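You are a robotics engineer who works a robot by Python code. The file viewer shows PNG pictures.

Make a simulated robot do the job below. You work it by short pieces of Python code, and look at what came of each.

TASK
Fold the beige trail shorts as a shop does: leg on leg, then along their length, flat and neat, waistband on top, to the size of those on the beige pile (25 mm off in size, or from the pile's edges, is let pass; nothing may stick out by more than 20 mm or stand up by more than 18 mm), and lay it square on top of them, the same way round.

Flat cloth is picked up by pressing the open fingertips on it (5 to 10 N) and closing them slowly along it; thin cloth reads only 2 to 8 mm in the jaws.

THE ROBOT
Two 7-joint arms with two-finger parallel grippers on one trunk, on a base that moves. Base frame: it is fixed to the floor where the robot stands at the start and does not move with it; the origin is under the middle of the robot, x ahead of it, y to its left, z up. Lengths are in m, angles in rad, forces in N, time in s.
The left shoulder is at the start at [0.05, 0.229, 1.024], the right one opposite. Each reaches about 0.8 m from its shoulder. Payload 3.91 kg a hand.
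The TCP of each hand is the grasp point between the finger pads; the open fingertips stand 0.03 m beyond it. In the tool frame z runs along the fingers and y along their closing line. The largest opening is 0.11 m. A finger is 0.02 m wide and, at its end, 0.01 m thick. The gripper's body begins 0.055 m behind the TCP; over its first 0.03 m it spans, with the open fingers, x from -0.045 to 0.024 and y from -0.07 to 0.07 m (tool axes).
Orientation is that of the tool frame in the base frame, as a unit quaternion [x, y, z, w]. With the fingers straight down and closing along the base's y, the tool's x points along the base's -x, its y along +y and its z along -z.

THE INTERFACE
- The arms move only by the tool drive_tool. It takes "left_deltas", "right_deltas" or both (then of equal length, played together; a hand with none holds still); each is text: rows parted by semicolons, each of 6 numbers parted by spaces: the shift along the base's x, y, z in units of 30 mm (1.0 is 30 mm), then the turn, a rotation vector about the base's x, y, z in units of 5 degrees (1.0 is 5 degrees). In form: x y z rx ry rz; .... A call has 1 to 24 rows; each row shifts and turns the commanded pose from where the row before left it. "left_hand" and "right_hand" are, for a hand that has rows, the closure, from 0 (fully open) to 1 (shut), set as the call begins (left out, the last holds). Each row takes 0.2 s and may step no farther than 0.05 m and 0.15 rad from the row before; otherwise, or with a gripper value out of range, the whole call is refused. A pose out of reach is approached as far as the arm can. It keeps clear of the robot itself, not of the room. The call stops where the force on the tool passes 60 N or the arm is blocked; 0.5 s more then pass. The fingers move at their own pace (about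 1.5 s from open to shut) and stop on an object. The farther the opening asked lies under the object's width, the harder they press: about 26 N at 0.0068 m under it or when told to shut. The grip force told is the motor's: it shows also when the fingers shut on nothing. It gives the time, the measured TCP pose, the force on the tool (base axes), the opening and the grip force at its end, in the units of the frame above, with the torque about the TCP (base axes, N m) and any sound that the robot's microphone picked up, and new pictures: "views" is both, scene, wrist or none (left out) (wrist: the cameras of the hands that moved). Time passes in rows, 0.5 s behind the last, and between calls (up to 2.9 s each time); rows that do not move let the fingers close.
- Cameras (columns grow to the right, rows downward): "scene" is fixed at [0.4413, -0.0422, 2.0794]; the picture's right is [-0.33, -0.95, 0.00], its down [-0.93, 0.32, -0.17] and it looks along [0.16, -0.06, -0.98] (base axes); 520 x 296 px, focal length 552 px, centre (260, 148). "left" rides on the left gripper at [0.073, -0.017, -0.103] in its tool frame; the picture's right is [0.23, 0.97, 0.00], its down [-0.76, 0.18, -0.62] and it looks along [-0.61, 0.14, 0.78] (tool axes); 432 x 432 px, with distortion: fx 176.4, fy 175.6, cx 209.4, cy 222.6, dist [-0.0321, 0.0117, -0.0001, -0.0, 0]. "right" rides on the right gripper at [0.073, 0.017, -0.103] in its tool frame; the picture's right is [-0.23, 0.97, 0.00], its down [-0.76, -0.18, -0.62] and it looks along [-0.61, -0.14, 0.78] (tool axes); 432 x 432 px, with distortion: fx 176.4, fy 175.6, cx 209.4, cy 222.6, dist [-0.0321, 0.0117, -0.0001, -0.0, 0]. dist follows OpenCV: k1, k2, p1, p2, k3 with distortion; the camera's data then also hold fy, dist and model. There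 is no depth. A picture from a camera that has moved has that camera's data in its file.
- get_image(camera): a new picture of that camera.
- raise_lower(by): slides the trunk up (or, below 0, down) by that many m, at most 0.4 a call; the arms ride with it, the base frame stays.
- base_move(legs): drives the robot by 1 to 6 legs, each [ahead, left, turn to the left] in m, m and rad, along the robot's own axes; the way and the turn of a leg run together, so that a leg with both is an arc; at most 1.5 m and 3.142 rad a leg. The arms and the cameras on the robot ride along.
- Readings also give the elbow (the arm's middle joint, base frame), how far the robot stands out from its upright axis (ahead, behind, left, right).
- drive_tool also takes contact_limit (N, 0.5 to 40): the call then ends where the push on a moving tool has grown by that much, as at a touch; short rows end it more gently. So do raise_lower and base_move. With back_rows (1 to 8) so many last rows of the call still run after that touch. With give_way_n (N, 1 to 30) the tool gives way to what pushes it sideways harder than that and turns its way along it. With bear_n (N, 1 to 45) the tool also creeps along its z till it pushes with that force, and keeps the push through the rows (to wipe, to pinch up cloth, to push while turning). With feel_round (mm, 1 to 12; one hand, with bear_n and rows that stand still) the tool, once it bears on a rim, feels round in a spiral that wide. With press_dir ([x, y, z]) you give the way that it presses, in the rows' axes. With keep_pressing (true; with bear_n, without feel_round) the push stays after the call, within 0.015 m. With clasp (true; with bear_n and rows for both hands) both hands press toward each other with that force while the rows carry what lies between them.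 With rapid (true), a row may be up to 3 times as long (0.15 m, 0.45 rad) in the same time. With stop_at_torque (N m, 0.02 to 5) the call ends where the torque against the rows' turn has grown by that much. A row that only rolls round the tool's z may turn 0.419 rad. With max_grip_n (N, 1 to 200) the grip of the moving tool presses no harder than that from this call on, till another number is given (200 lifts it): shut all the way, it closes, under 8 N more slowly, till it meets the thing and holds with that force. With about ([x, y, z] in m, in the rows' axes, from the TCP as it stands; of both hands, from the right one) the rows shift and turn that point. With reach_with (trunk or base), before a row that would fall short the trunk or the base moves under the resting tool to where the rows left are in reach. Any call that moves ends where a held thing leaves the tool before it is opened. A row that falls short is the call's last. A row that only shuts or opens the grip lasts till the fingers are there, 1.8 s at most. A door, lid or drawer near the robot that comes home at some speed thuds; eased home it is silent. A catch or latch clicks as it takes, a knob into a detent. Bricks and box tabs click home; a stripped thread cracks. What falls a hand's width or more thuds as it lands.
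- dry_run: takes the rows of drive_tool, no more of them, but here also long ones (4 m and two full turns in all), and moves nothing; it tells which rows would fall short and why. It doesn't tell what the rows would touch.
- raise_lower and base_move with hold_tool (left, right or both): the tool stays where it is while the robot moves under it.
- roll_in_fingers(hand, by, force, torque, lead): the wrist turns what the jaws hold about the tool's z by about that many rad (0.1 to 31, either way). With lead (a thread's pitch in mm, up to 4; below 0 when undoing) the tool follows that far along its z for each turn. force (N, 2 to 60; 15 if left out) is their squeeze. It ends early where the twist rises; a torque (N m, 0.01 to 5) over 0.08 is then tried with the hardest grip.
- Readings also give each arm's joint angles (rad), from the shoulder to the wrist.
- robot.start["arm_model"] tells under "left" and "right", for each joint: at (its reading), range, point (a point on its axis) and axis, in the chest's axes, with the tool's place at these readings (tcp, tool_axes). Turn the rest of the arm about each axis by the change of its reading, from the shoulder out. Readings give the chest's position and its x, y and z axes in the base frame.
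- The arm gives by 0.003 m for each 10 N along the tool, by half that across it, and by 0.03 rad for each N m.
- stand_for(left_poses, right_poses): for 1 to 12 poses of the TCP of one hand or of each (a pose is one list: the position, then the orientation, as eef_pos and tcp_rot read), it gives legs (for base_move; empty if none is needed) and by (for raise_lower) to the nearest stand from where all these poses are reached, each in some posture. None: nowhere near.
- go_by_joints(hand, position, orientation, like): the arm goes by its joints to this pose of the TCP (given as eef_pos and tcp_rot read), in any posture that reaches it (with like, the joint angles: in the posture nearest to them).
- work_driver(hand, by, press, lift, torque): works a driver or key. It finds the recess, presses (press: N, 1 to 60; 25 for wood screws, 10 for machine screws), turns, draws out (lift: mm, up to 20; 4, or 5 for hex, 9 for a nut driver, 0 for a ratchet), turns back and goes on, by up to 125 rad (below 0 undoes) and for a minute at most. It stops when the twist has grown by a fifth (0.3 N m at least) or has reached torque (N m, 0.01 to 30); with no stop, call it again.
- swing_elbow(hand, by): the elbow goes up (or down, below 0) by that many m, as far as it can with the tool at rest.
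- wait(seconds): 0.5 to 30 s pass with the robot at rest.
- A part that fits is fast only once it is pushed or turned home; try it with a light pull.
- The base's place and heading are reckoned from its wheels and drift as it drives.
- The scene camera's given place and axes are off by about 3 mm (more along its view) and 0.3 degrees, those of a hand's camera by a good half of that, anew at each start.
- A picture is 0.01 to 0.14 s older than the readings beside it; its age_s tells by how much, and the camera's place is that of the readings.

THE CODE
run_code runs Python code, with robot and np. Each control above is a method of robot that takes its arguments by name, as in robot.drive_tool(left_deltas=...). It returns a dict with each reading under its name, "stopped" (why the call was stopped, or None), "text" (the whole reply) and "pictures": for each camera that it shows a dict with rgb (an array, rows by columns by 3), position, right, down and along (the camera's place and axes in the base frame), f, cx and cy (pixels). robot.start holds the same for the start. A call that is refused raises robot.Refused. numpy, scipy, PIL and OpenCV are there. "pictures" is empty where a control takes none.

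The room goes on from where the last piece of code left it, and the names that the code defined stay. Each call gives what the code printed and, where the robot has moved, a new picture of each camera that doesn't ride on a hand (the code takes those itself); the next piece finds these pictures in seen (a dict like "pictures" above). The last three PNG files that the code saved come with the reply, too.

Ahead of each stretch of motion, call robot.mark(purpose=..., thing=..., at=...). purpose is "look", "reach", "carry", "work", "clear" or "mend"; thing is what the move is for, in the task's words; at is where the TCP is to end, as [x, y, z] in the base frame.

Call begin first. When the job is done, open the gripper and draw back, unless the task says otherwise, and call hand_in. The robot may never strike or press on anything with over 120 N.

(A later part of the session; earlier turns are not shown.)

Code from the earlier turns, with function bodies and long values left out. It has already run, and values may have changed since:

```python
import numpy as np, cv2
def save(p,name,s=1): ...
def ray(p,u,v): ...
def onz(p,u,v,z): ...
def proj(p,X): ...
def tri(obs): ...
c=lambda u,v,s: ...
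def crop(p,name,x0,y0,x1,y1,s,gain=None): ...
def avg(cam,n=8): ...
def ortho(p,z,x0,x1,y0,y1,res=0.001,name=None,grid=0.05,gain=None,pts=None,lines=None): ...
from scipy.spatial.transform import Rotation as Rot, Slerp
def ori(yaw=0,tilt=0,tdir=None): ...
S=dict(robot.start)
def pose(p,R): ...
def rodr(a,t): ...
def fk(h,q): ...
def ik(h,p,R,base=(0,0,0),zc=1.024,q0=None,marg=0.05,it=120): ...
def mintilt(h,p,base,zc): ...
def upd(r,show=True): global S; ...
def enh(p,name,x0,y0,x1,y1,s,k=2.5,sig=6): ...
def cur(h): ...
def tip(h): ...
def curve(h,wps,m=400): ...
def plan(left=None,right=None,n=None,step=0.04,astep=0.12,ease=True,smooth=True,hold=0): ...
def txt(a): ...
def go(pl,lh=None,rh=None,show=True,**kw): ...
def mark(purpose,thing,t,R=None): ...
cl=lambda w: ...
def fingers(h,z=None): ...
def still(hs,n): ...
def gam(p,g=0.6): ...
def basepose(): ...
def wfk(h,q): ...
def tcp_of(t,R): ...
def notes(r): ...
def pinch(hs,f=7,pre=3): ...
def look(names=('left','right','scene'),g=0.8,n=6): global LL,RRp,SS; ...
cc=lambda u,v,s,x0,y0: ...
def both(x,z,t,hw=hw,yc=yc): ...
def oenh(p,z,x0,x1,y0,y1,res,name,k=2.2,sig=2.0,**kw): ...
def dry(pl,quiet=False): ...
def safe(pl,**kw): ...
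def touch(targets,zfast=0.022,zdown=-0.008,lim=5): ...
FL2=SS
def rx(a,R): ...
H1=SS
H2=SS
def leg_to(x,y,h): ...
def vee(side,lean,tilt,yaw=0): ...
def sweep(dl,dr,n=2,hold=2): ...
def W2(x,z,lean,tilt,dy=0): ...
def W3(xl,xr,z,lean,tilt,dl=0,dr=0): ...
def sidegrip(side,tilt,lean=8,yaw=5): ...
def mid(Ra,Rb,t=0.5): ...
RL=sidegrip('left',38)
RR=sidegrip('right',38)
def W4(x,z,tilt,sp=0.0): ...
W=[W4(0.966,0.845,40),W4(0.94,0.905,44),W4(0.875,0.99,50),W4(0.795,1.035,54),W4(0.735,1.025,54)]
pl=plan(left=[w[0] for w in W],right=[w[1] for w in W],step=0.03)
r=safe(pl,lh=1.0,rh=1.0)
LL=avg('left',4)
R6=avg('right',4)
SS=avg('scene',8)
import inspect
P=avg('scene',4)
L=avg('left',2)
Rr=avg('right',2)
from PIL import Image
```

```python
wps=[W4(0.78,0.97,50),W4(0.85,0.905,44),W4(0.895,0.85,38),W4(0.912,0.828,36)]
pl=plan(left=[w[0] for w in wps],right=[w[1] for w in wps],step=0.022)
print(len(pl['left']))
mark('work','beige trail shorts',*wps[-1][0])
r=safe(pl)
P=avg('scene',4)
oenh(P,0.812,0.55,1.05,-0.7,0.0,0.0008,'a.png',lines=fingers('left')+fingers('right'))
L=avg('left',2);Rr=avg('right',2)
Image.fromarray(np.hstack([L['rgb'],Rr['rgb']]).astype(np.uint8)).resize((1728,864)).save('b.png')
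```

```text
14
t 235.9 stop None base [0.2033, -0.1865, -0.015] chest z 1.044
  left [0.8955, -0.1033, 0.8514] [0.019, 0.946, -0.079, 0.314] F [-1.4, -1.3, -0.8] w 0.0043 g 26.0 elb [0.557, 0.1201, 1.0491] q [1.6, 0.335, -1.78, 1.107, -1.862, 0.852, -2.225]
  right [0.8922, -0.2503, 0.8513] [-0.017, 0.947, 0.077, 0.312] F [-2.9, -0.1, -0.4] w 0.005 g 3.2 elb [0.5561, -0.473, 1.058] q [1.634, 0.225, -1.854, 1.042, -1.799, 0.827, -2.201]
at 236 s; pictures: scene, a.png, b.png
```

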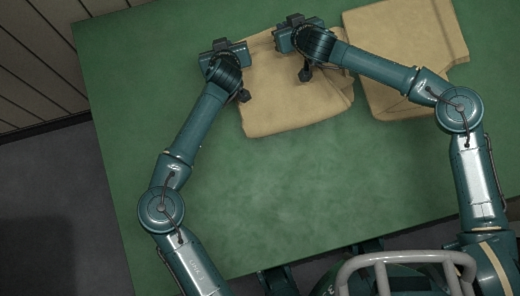

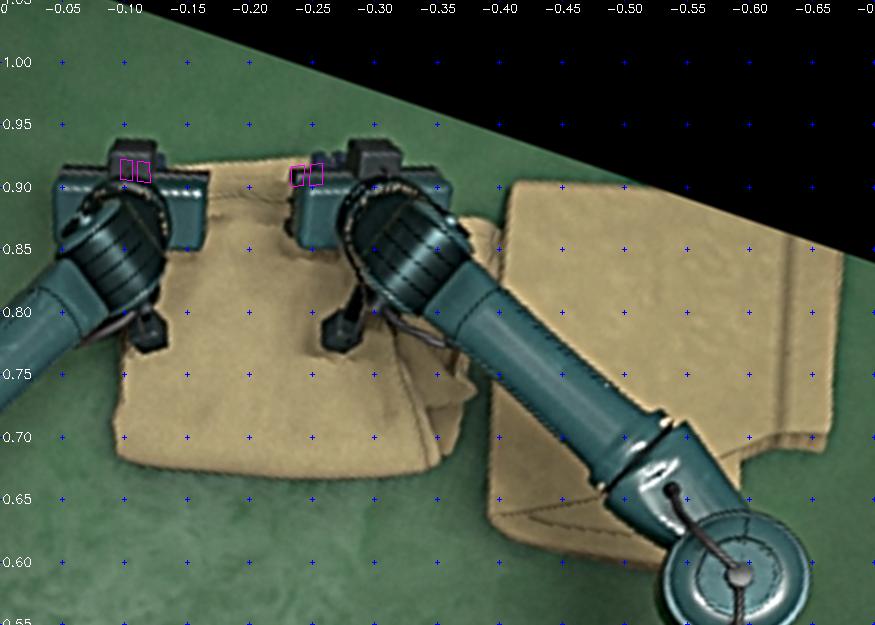

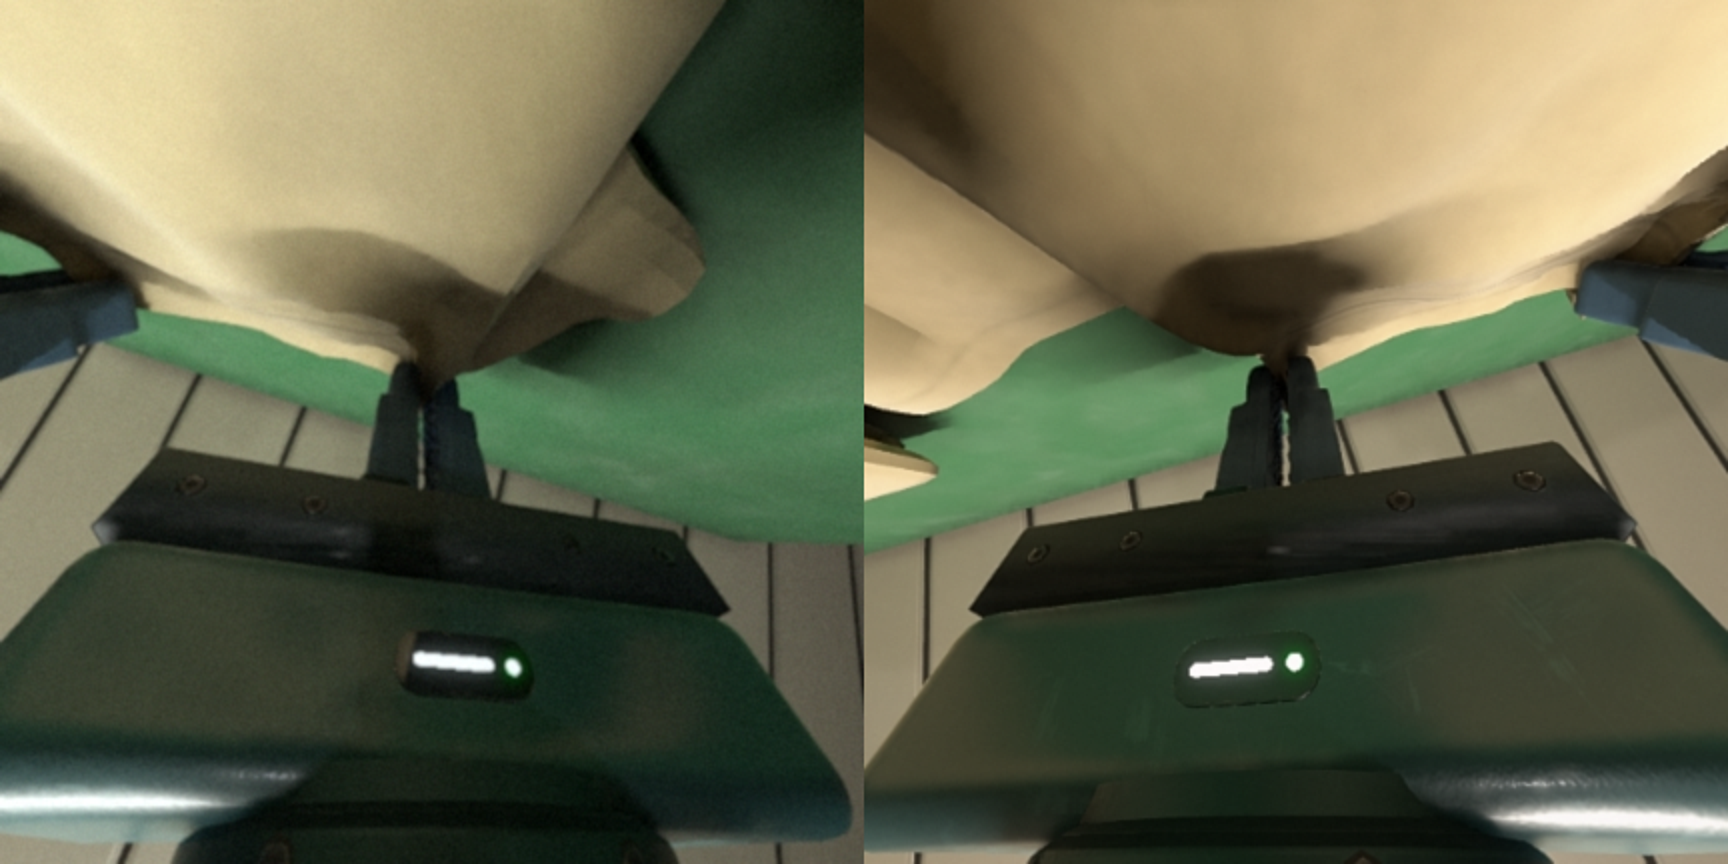

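```python
oenh(L,0.812,0.7,1.0,-0.25,0.0,0.0004,'a.png',lines=fingers('left'))
oenh(Rr,0.812,0.7,1.0,-0.45,-0.15,0.0004,'b.png',lines=fingers('right'))
enh(P,'c.png',210,10,390,150,6)
```

```text
at 236 s; pictures: a.png, b.png, c.png
```

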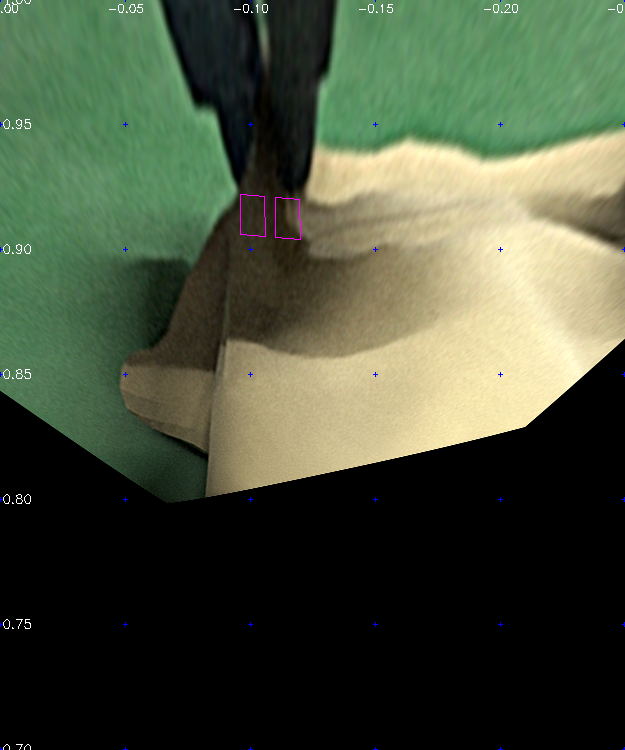

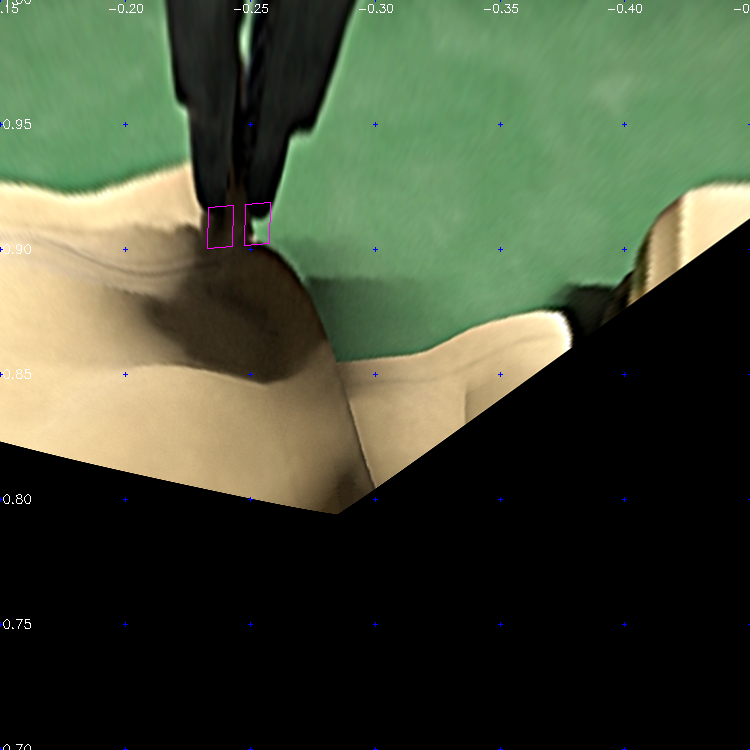

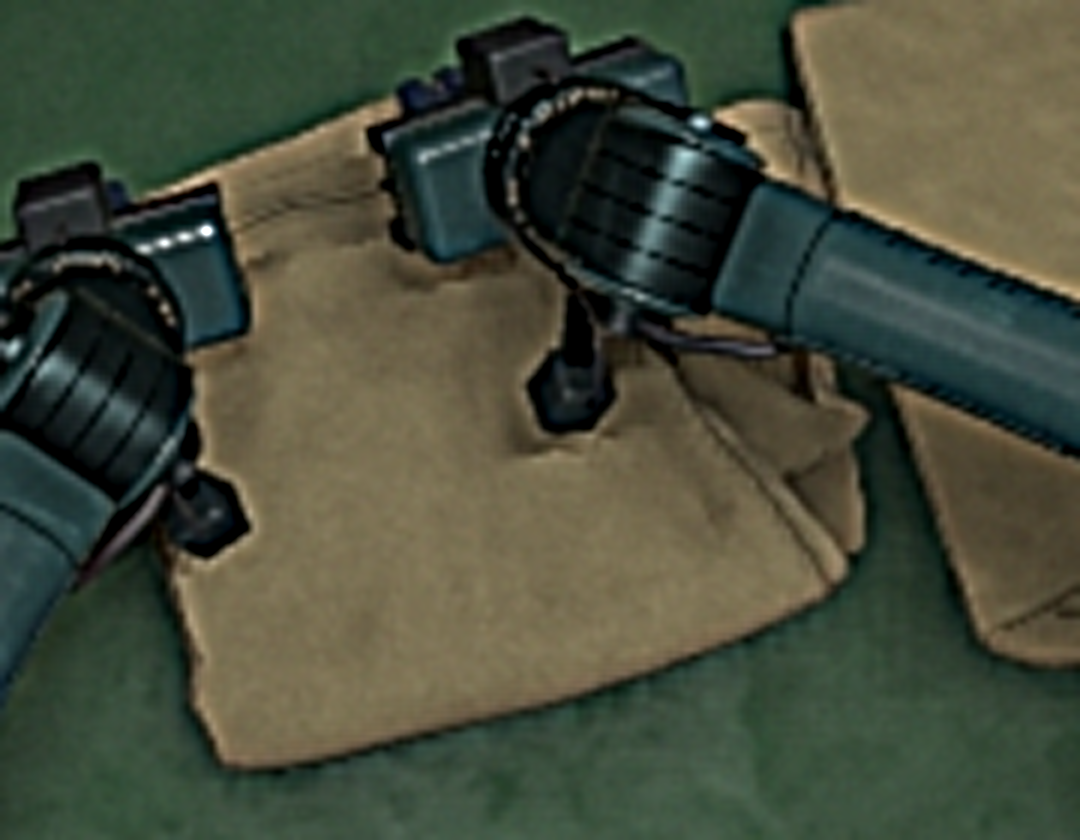

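```python
L=avg('left',8);Rr=avg('right',8)
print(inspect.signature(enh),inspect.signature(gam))
def zoom(p,name,x0,y0,x1,y1,s,g=0.6,k=1.5):
    a=p['rgb'].astype(np.float32)[y0:y1,x0:x1]/255
    a=a**g
    a=cv2.resize(a,None,fx=s,fy=s,interpolation=cv2.INTER_CUBIC)
    b=cv2.GaussianBlur(a,(0,0),2*s)
    a=np.clip(b+k*(a-b),0,1)
    Image.fromarray((a*255).astype(np.uint8)).save(name)
zoom(L,'a.png',180,40,380,230,5,k=2.5)
zoom(Rr,'b.png',0,40,432,250,3,k=2.5)
zoom(L,'c.png',0,40,260,230,4,k=2.5)
```

```text
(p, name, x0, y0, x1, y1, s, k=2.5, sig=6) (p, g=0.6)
at 236 s; pictures: a.png, b.png, c.png
```

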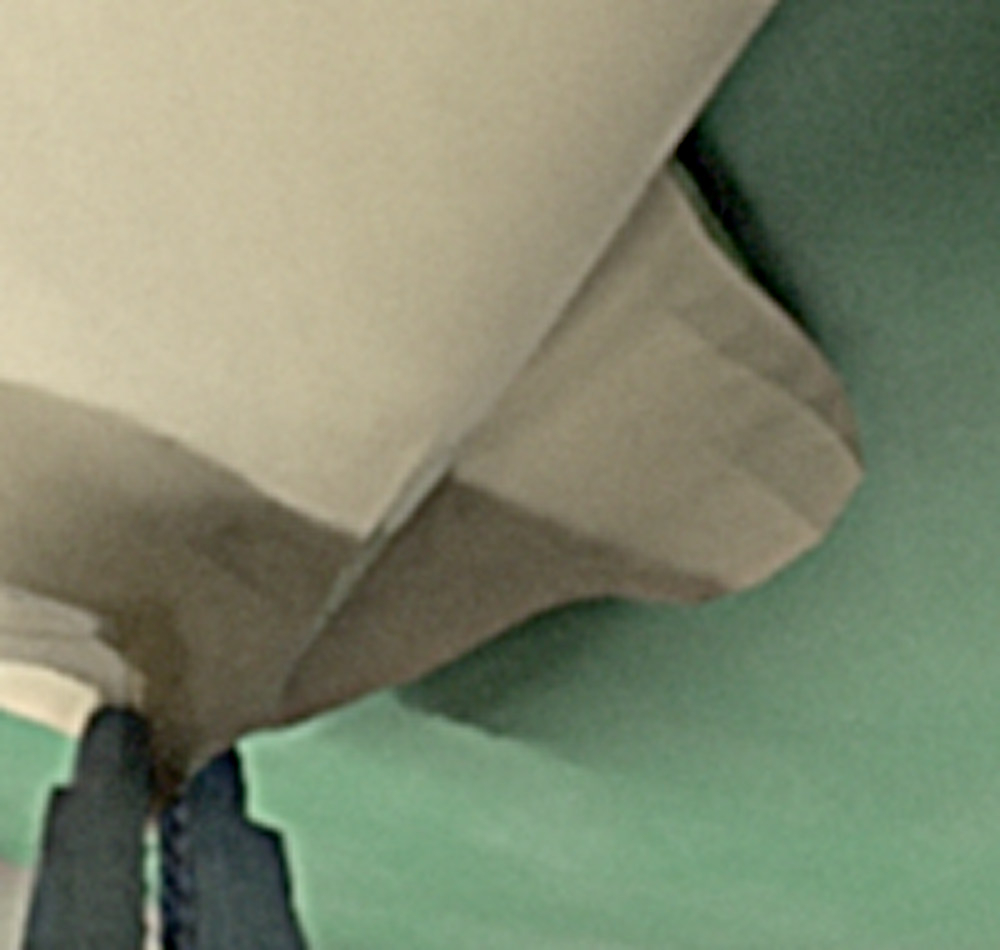

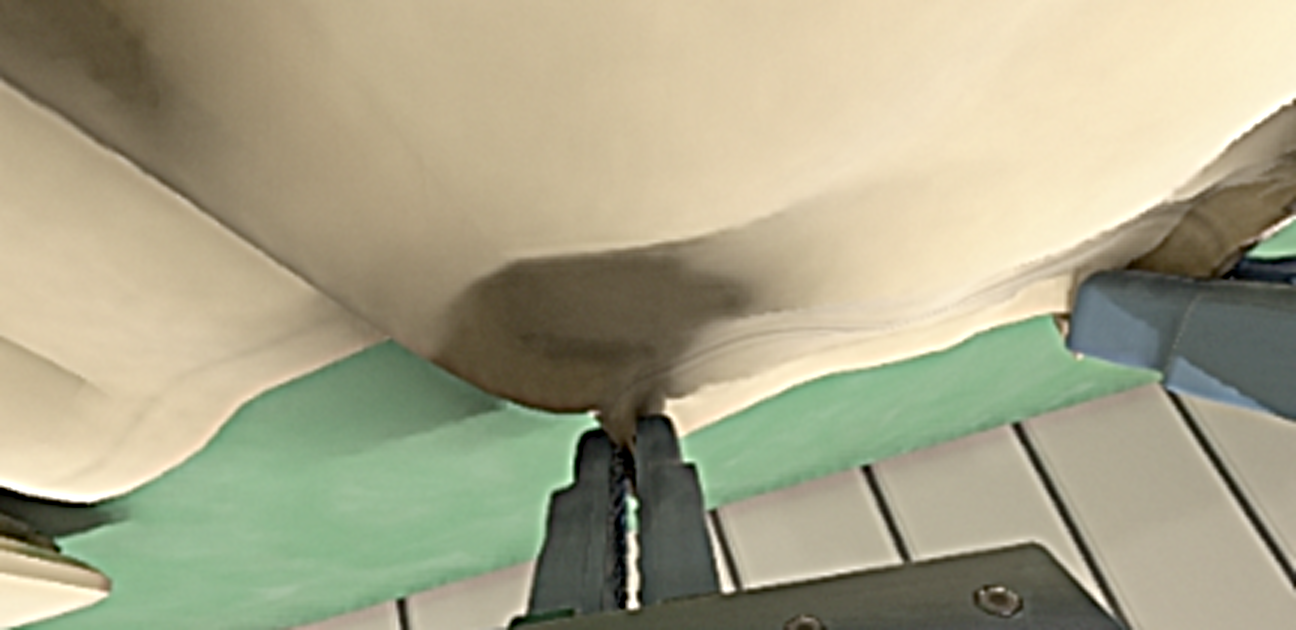

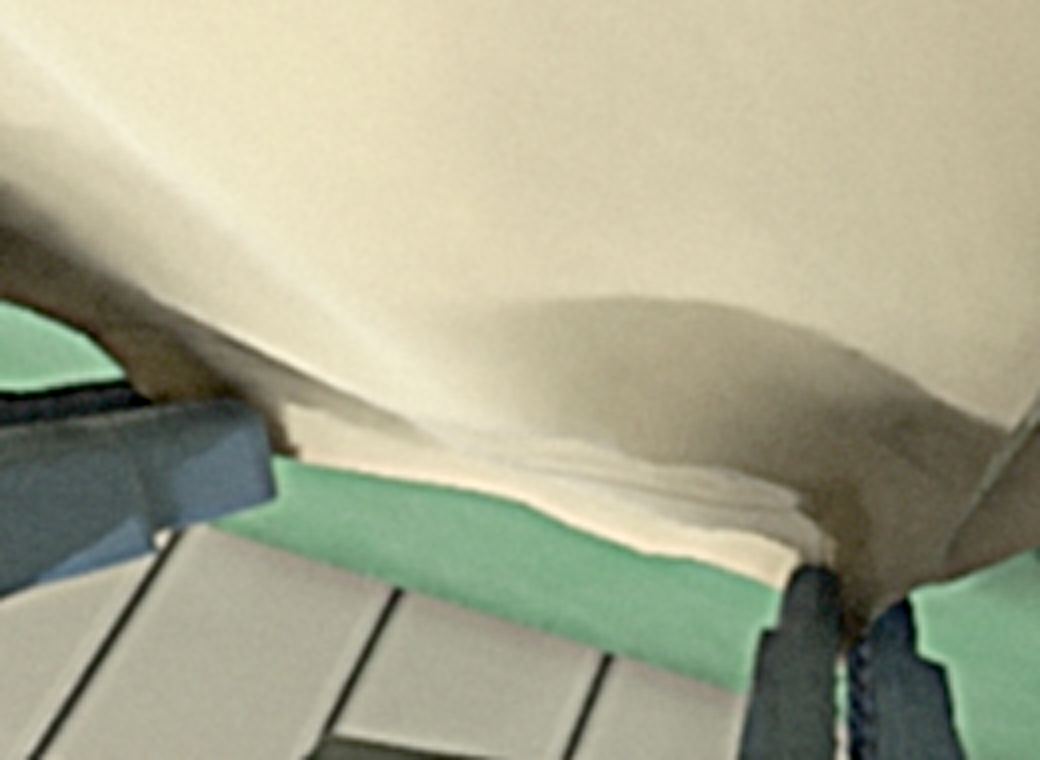

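```python
import types
g={k:v for k,v in globals().items() if not k.startswith('_')}
print([k for k,v in g.items() if isinstance(v,dict) and 'rgb' in v])
print([k for k,v in g.items() if isinstance(v,types.FunctionType)])
for k,v in g.items():
    if isinstance(v,Rot):
        try: print(k,np.round(v.apply([0,0,1]),2),np.round(v.apply([0,1,0]),2))
        except Exception as e: pass
for k,v in g.items():
    if isinstance(v,(list,tuple,np.ndarray)) and np.size(np.array(v,dtype=object))<=6 and len(str(v))<300: print(k,v)
```

```text
['P0', 'L0', 'R0', 'P', 'q', 'L1', 'R1', 'L2', 'R2', 'L3', 'L3g', 'P1', 'p', 'R3', 'P2', 'RP', 'LL', 'RRp', 'SS', 'LA', 'SA', 'SS2', 'FL0', 'FL1', 'R5', 'FL2', 'H1', 'R6', 'H2', 'L', 'Rr']
['save', 'ray', 'onz', 'proj', 'tri', 'c', 'crop', 'avg', 'ortho', 'ori', 'pose', 'least_squares', 'rodr', 'fk', 'ik', 'mintilt', 'upd', 'enh', 'cur', 'tip', 'curve', 'plan', 'txt', 'dry', 'go', 'mark', 'cl', 'fingers', 'still', 'gam', 'basepose', 'wfk', 'tcp_of', 'notes', 'pinch', 'look', 'cc', 'both', 'W2', 'oenh', 'safe', 'touch', 'rx', 'leg_to', 'vee', 'sweep', 'W3', 'sidegrip', 'mid', 'W4', 'f', 'zoom']
RD [ 0.  0. -1.] [0. 1. 0.]
RA [ 0.15  0.05 -0.99] [-0.34  0.94 -0.  ]
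RL [ 0.61 -0.16 -0.77] [ 0.09  0.99 -0.14]
RR [ 0.61  0.16 -0.77] [-0.09  0.99  0.14]
R [ 0.65 -0.61 -0.45] [-0.69 -0.73 -0.  ]
RLf [ 0.  0. -1.] [-1.    0.03  0.  ]
RRf [ 0.  0. -1.] [1. 0. 0.]
RLe [ 0.45 -0.07 -0.89] [ 0.14  0.99 -0.01]
RRe [-0.19  0.03 -0.98] [0.   1.   0.03]
t [ 0.838 -0.283  0.805]
base (0.15, -0.45, -0.8)
st [0.52, -0.45, 0.96]
tg [ 0.731 -0.159  1.061]
el [ 0.50063728 -0.45069913  1.09737778]
a (385, 370)
bb [ 0.69985955 -0.25005479  1.00995592]
tA [ 0.7955 -0.0375  0.8   ]
X1 (array([ 0.7099, -0.1398,  1.0643]), array([0.0042, 0.0042]))
X2 (array([ 0.703 , -0.143 ,  1.0644]), array([0.0033, 0.0033]))
X3 (array([ 0.7064, -0.141 ,  1.064 ]), array([0.0072, 0.0078, 0.001 ]))
X (array([ 0.7182, -0.1679,  1.095 ]), array([0.0046, 0.0046]))
b_ (570, 610)
at 236 s; pictures: none, as the robot has not moved
```

```python
oenh(FL2,0.808,0.33,0.95,-0.5,0.05,0.0008,'a.png')
oenh(H1,0.808,0.33,0.95,-0.5,0.05,0.0008,'b.png')
oenh(H2,0.808,0.33,1.02,-0.5,0.05,0.0008,'c.png')
```

```text
at 236 s; pictures: a.png, b.png, c.png
```

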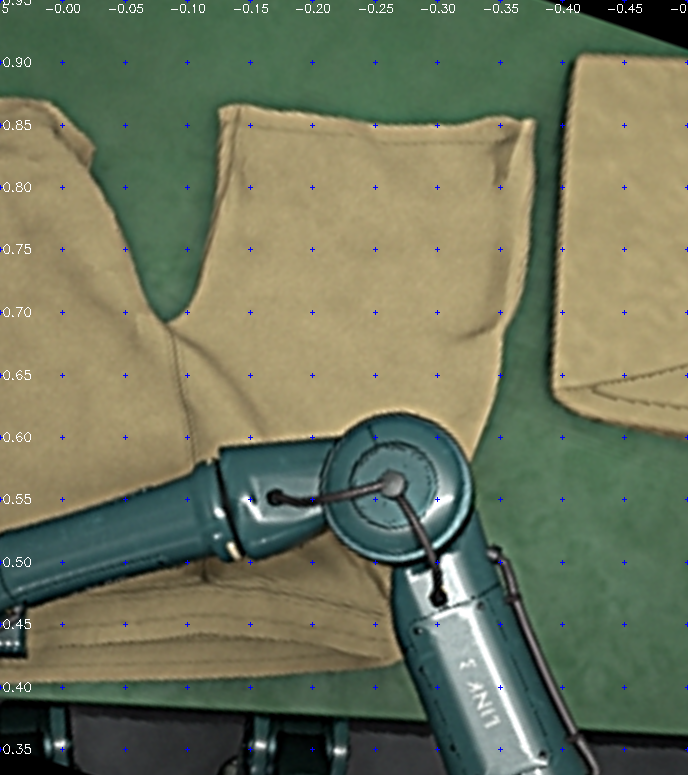

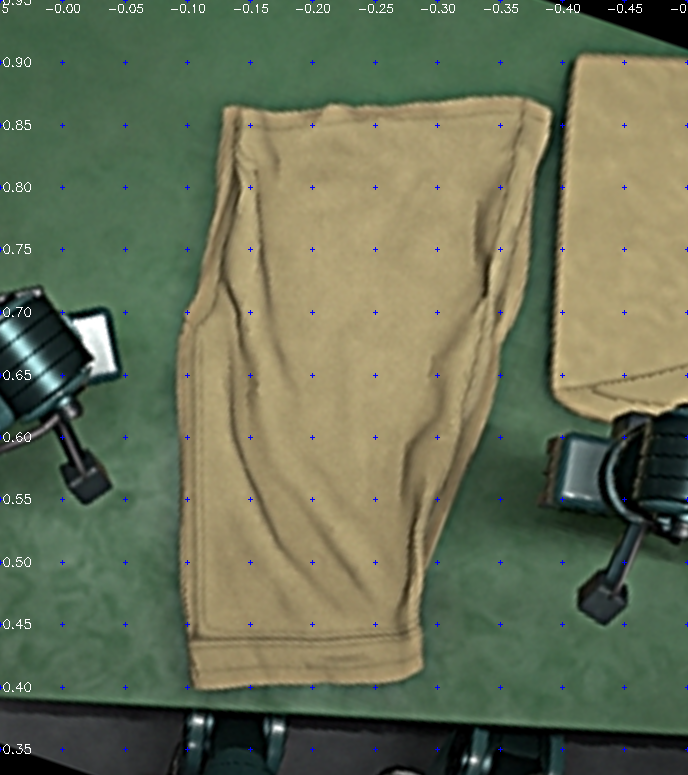

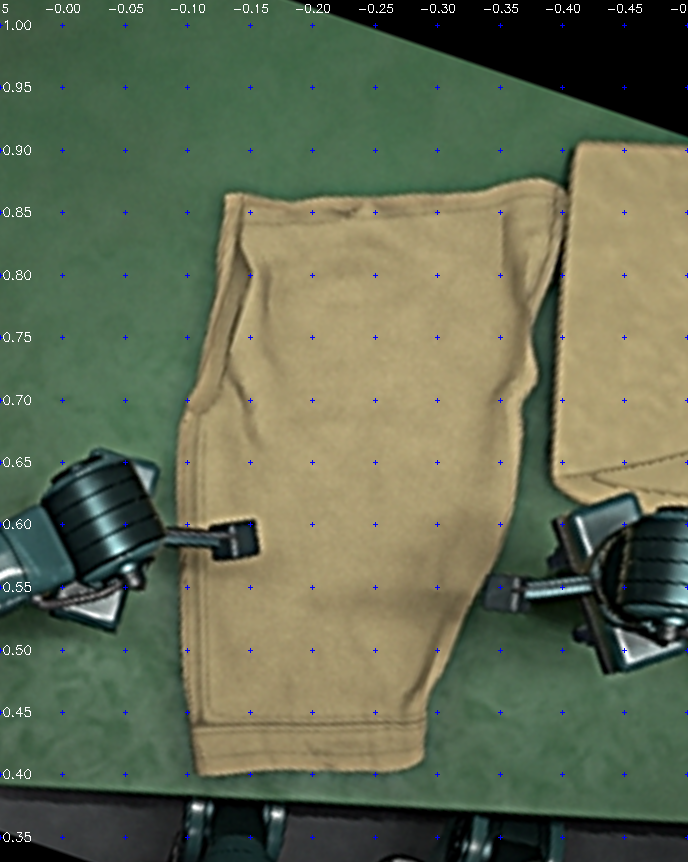

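```python
wps=[W4(0.875,0.88,42),W4(0.815,0.96,49),W4(0.755,1.015,54)]
pl=plan(left=[w[0] for w in wps],right=[w[1] for w in wps],step=0.028)
mark('mend','beige trail shorts',*wps[-1][0])
r=safe(pl)
P=avg('scene',4)
oenh(P,0.812,0.5,1.05,-0.6,0.1,0.0008,'a.png')
L=avg('left',2);Rr=avg('right',2)
Image.fromarray(np.hstack([L['rgb'],Rr['rgb']]).astype(np.uint8)).resize((1728,864)).save('b.png')
```

```text
t 238.5 stop None base [0.2033, -0.1864, -0.015] chest z 1.0439
  left [0.7329, -0.1064, 1.0326] [0.01, 0.888, -0.083, 0.453] F [-1.8, -1.7, -1.7] w 0.0043 g 25.7 elb [0.4949, 0.2108, 1.1471] q [1.993, 0.66, -1.717, 2.023, -2.147, 1.211, -1.618]
  right [0.7291, -0.2552, 1.0324] [-0.008, 0.887, 0.082, 0.454] F [-3.2, 0.3, -0.6] w 0.0047 g 2.3 elb [0.4899, -0.571, 1.1688] q [2.065, 0.567, -1.796, 1.993, -2.126, 1.161, -1.55]
at 240 s; pictures: scene, a.png, b.png
```

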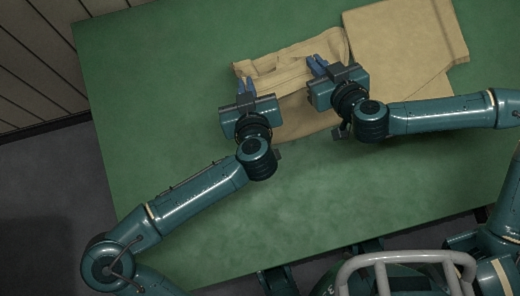

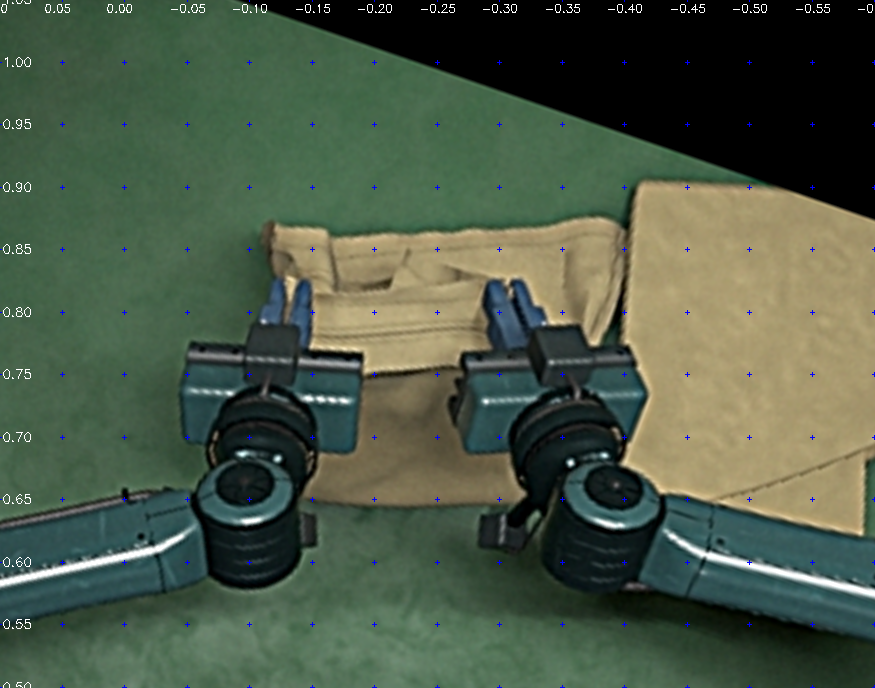

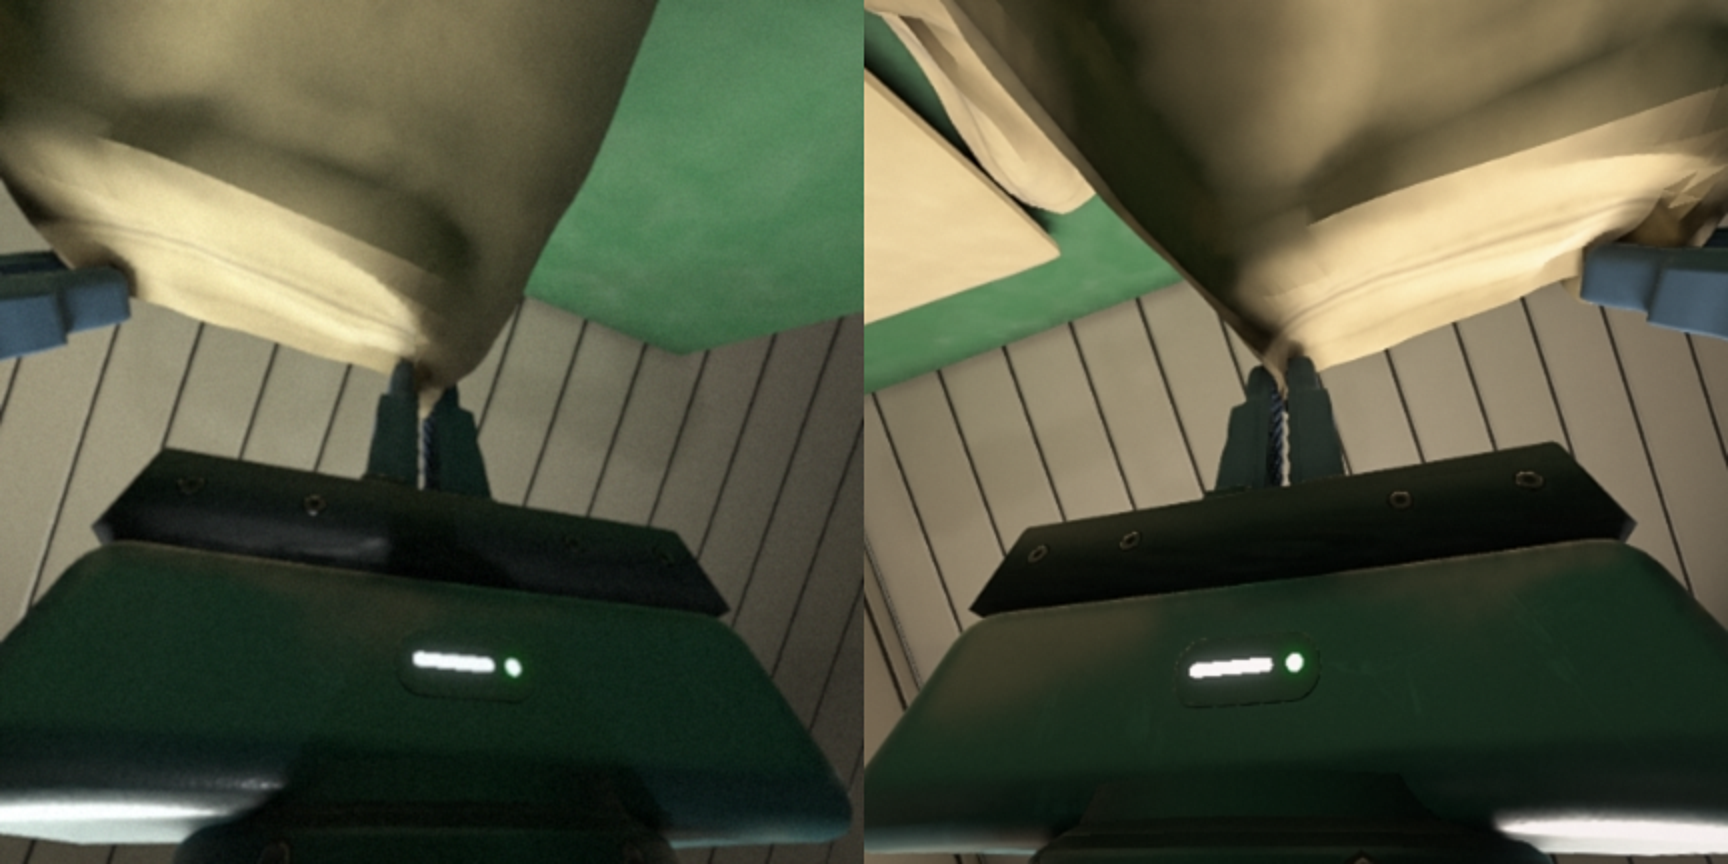

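```python
t=tip('left')+[-0.195,0,0]
mark('mend','beige trail shorts',t,cur('left')[1])
r=upd(robot.base_move(legs=[leg_to(0.008,-0.1864,-0.015)]));notes(r)
P=avg('scene',6)
oenh(P,0.812,0.4,1.0,-0.55,0.1,0.0008,'a.png')
L=avg('left',2);Rr=avg('right',2)
Image.fromarray(np.hstack([L['rgb'],Rr['rgb']]).astype(np.uint8)).resize((1728,864)).save('b.png')
```

```text
t 241.3 stop None base [0.0099, -0.1918, -0.004] chest z 1.0438
  left [0.5383, -0.1048, 1.0325] [0.007, 0.888, -0.081, 0.453] F [-1.9, -1.5, -1.4] w 0.0043 g 26.2 elb [0.298, 0.2109, 1.1468] q [1.991, 0.658, -1.717, 2.021, -2.147, 1.21, -1.62]
  right [0.5357, -0.2535, 1.0325] [-0.011, 0.887, 0.084, 0.454] F [-3.2, 0.4, -0.7] w 0.0047 g 3.2 elb [0.2981, -0.571, 1.1692] q [2.065, 0.567, -1.798, 1.991, -2.124, 1.161, -1.552]
at 242 s; pictures: scene, a.png, b.png
```

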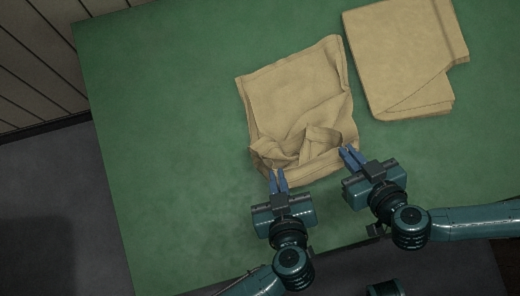

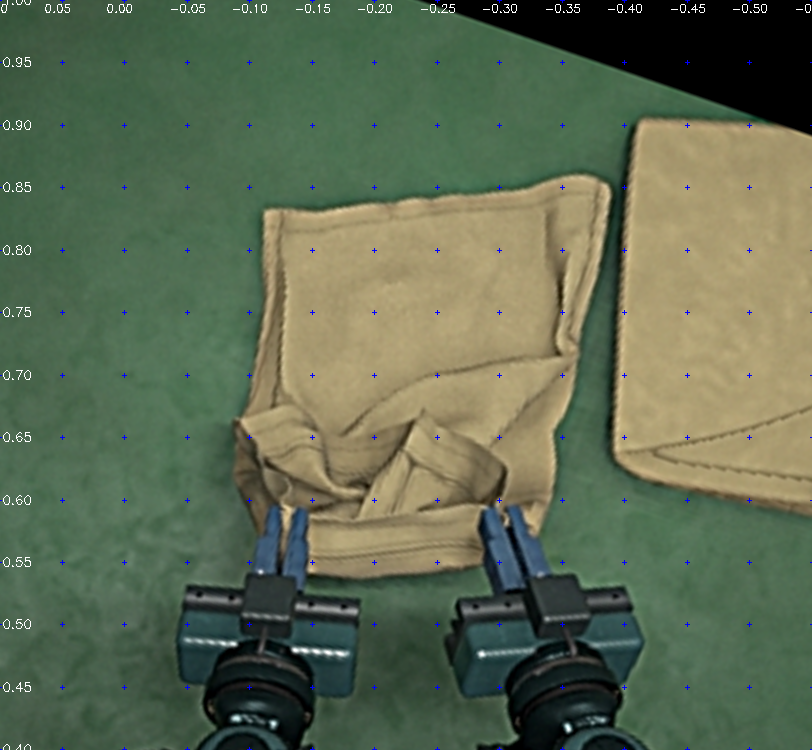

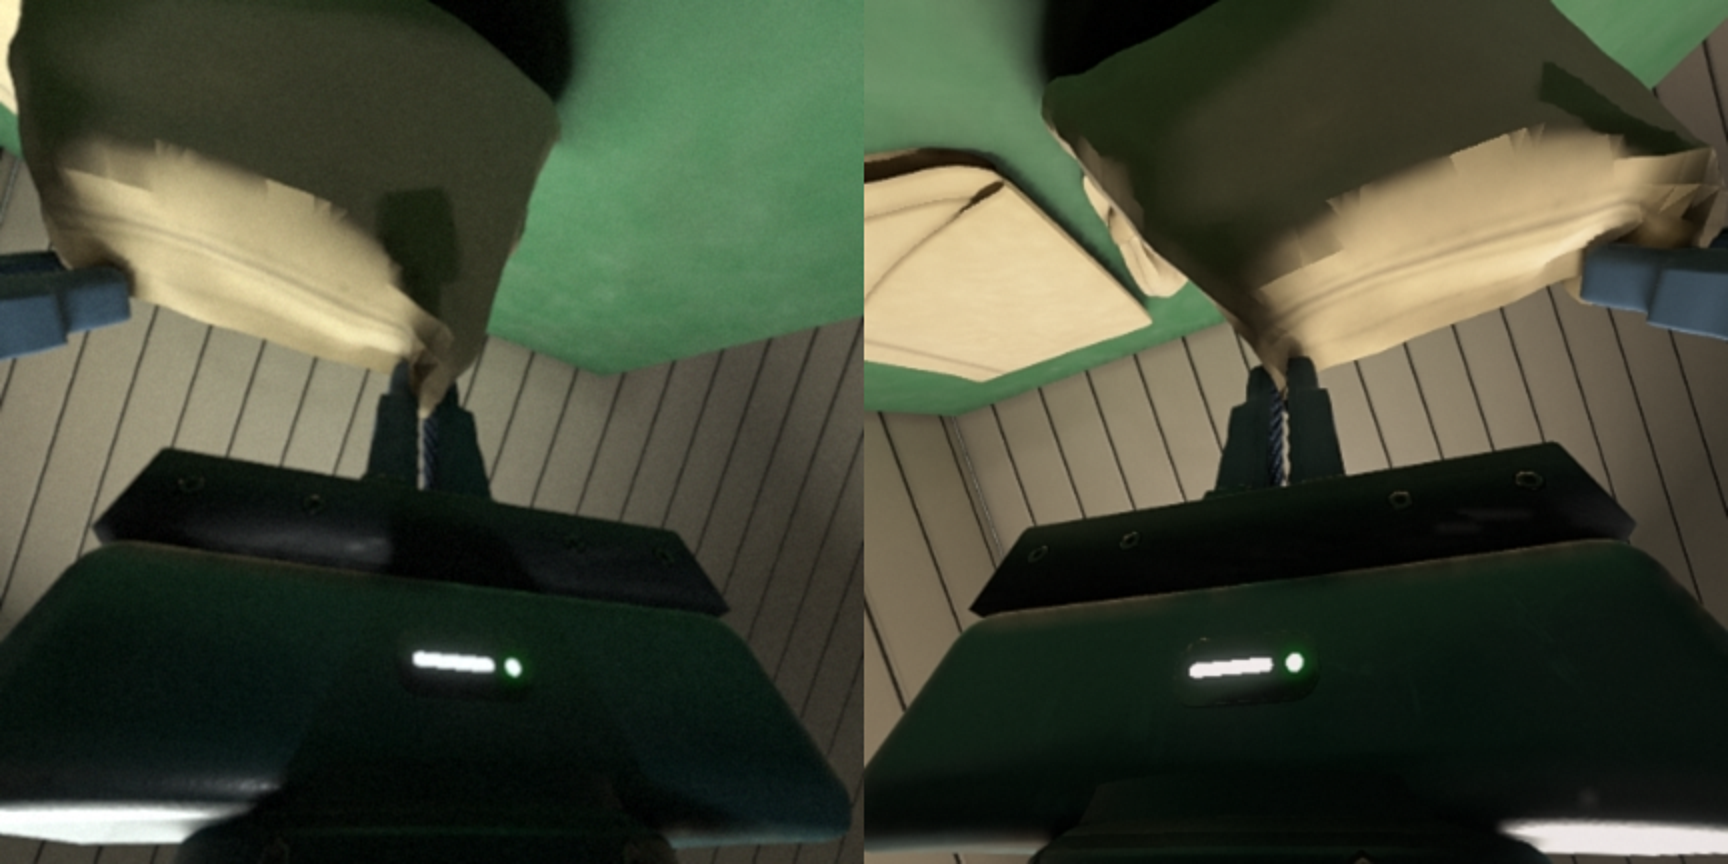

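```python
P=avg('scene',16)
enh(P,'a.png',225,70,375,205,8)
```

```text
at 242 s; pictures: a.png
```

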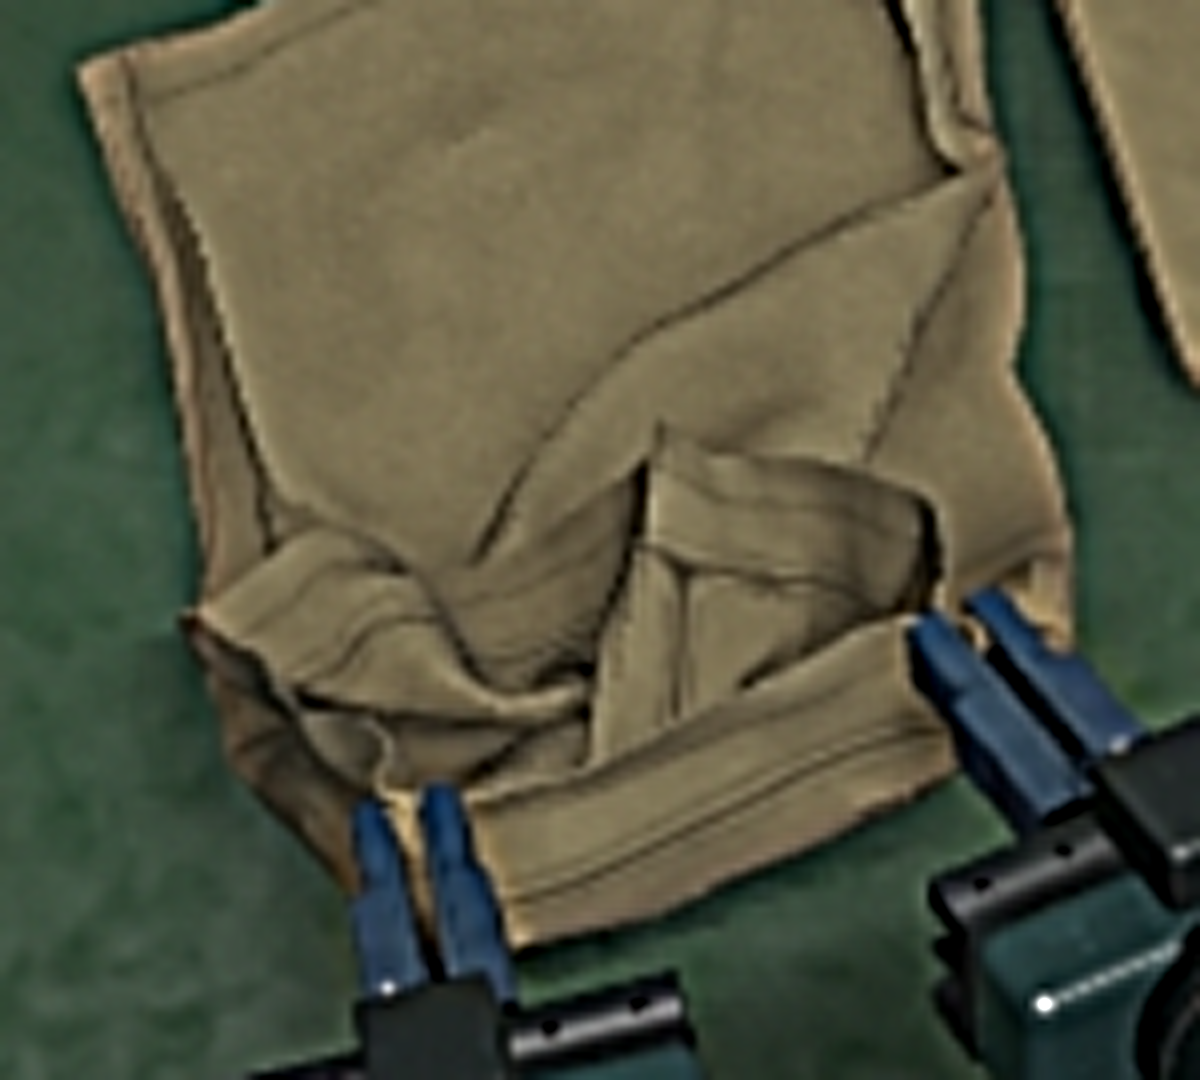

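```python
def W5(x,z,tilt,yl=-0.108,yr=-0.251,dx=-0.003):
    return ([x,yl,z],sidegrip('left',tilt)),([x+dx,yr,z],sidegrip('right',tilt))
print(tip('left'),tip('right'))
for te in (55,62,70):
    wps=[W5(0.505,0.96,55),W5(0.455,0.895,(55+te)/2),W5(0.42,0.85,te),W5(0.395,0.825,te)]
    pl=plan(left=[w[0] for w in wps],right=[w[1] for w in wps],step=0.025)
    dry(pl)
```

```text
[ 0.56239307 -0.1093043   1.01520159] [ 0.55980495 -0.24873018  1.01528953]
rows 12 left hand would fall short: row 10, 11, 12 (row 10: joint 4 at its end (1 is at the shoulder); short by 0.009 m and 0.0 rad; the last pose is in reach with the trunk moved by 0.05 m; with reach_with the robot looks for a place from which the rows are in reach)
rows 12 left hand would fall short: row 10, 11, 12 (row 10: joint 4, 5 at its end (1 is at the shoulder); short by 0.02 m and 0.017 rad; the last pose is in reach with the trunk moved by 0.05 m; with reach_with the robot looks for a place from which the rows are in reach)
rows 12 every row is in reach
at 242 s; pictures: scene
```

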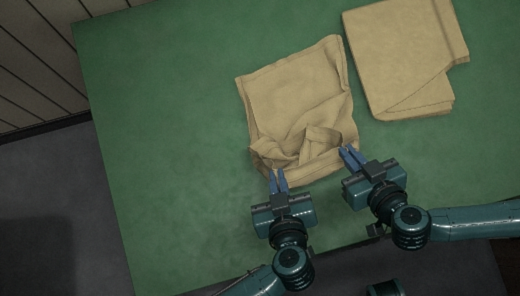

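```python
print(tip('left'),tip('right'),S['time_s'])
te=70
wps=[W5(0.505,0.96,57),W5(0.455,0.895,63),W5(0.42,0.85,te),W5(0.397,0.826,te)]
pl=plan(left=[w[0] for w in wps],right=[w[1] for w in wps],step=0.022)
mark('mend','beige trail shorts',*wps[-1][0])
r=safe(pl)
P=avg('scene',10)
oenh(P,0.812,0.3,0.95,-0.5,0.1,0.0007,'a.png',lines=fingers('left')+fingers('right'))
L=avg('left',2);Rr=avg('right',2)
Image.fromarray(np.hstack([L['rgb'],Rr['rgb']]).astype(np.uint8)).resize((1728,864)).save('b.png')
```

```text
[ 0.56239307 -0.1093043   1.01520159] [ 0.55980495 -0.24873018  1.01528953] 241.3
t 245.9 stop None base [0.0089, -0.1931, -0.008] chest z 1.0435
  left [0.3681, -0.1057, 0.8373] [-0.005, 0.816, -0.081, 0.572] F [-1.9, -1.6, -0.4] w 0.0043 g 26.4 elb [0.358, 0.0161, 1.13] q [1.909, -0.031, -2.562, 2.51, -2.866, 1.861, -0.253]
  right [0.3666, -0.2551, 0.8352] [0.004, 0.815, 0.083, 0.573] F [-3.9, 0.5, 0.6] w 0.0047 g 3.4 elb [0.359, -0.401, 1.1139] q [1.85, -0.026, -2.475, 2.463, -2.861, 1.878, -0.349]
at 246 s; pictures: scene, a.png, b.png
```

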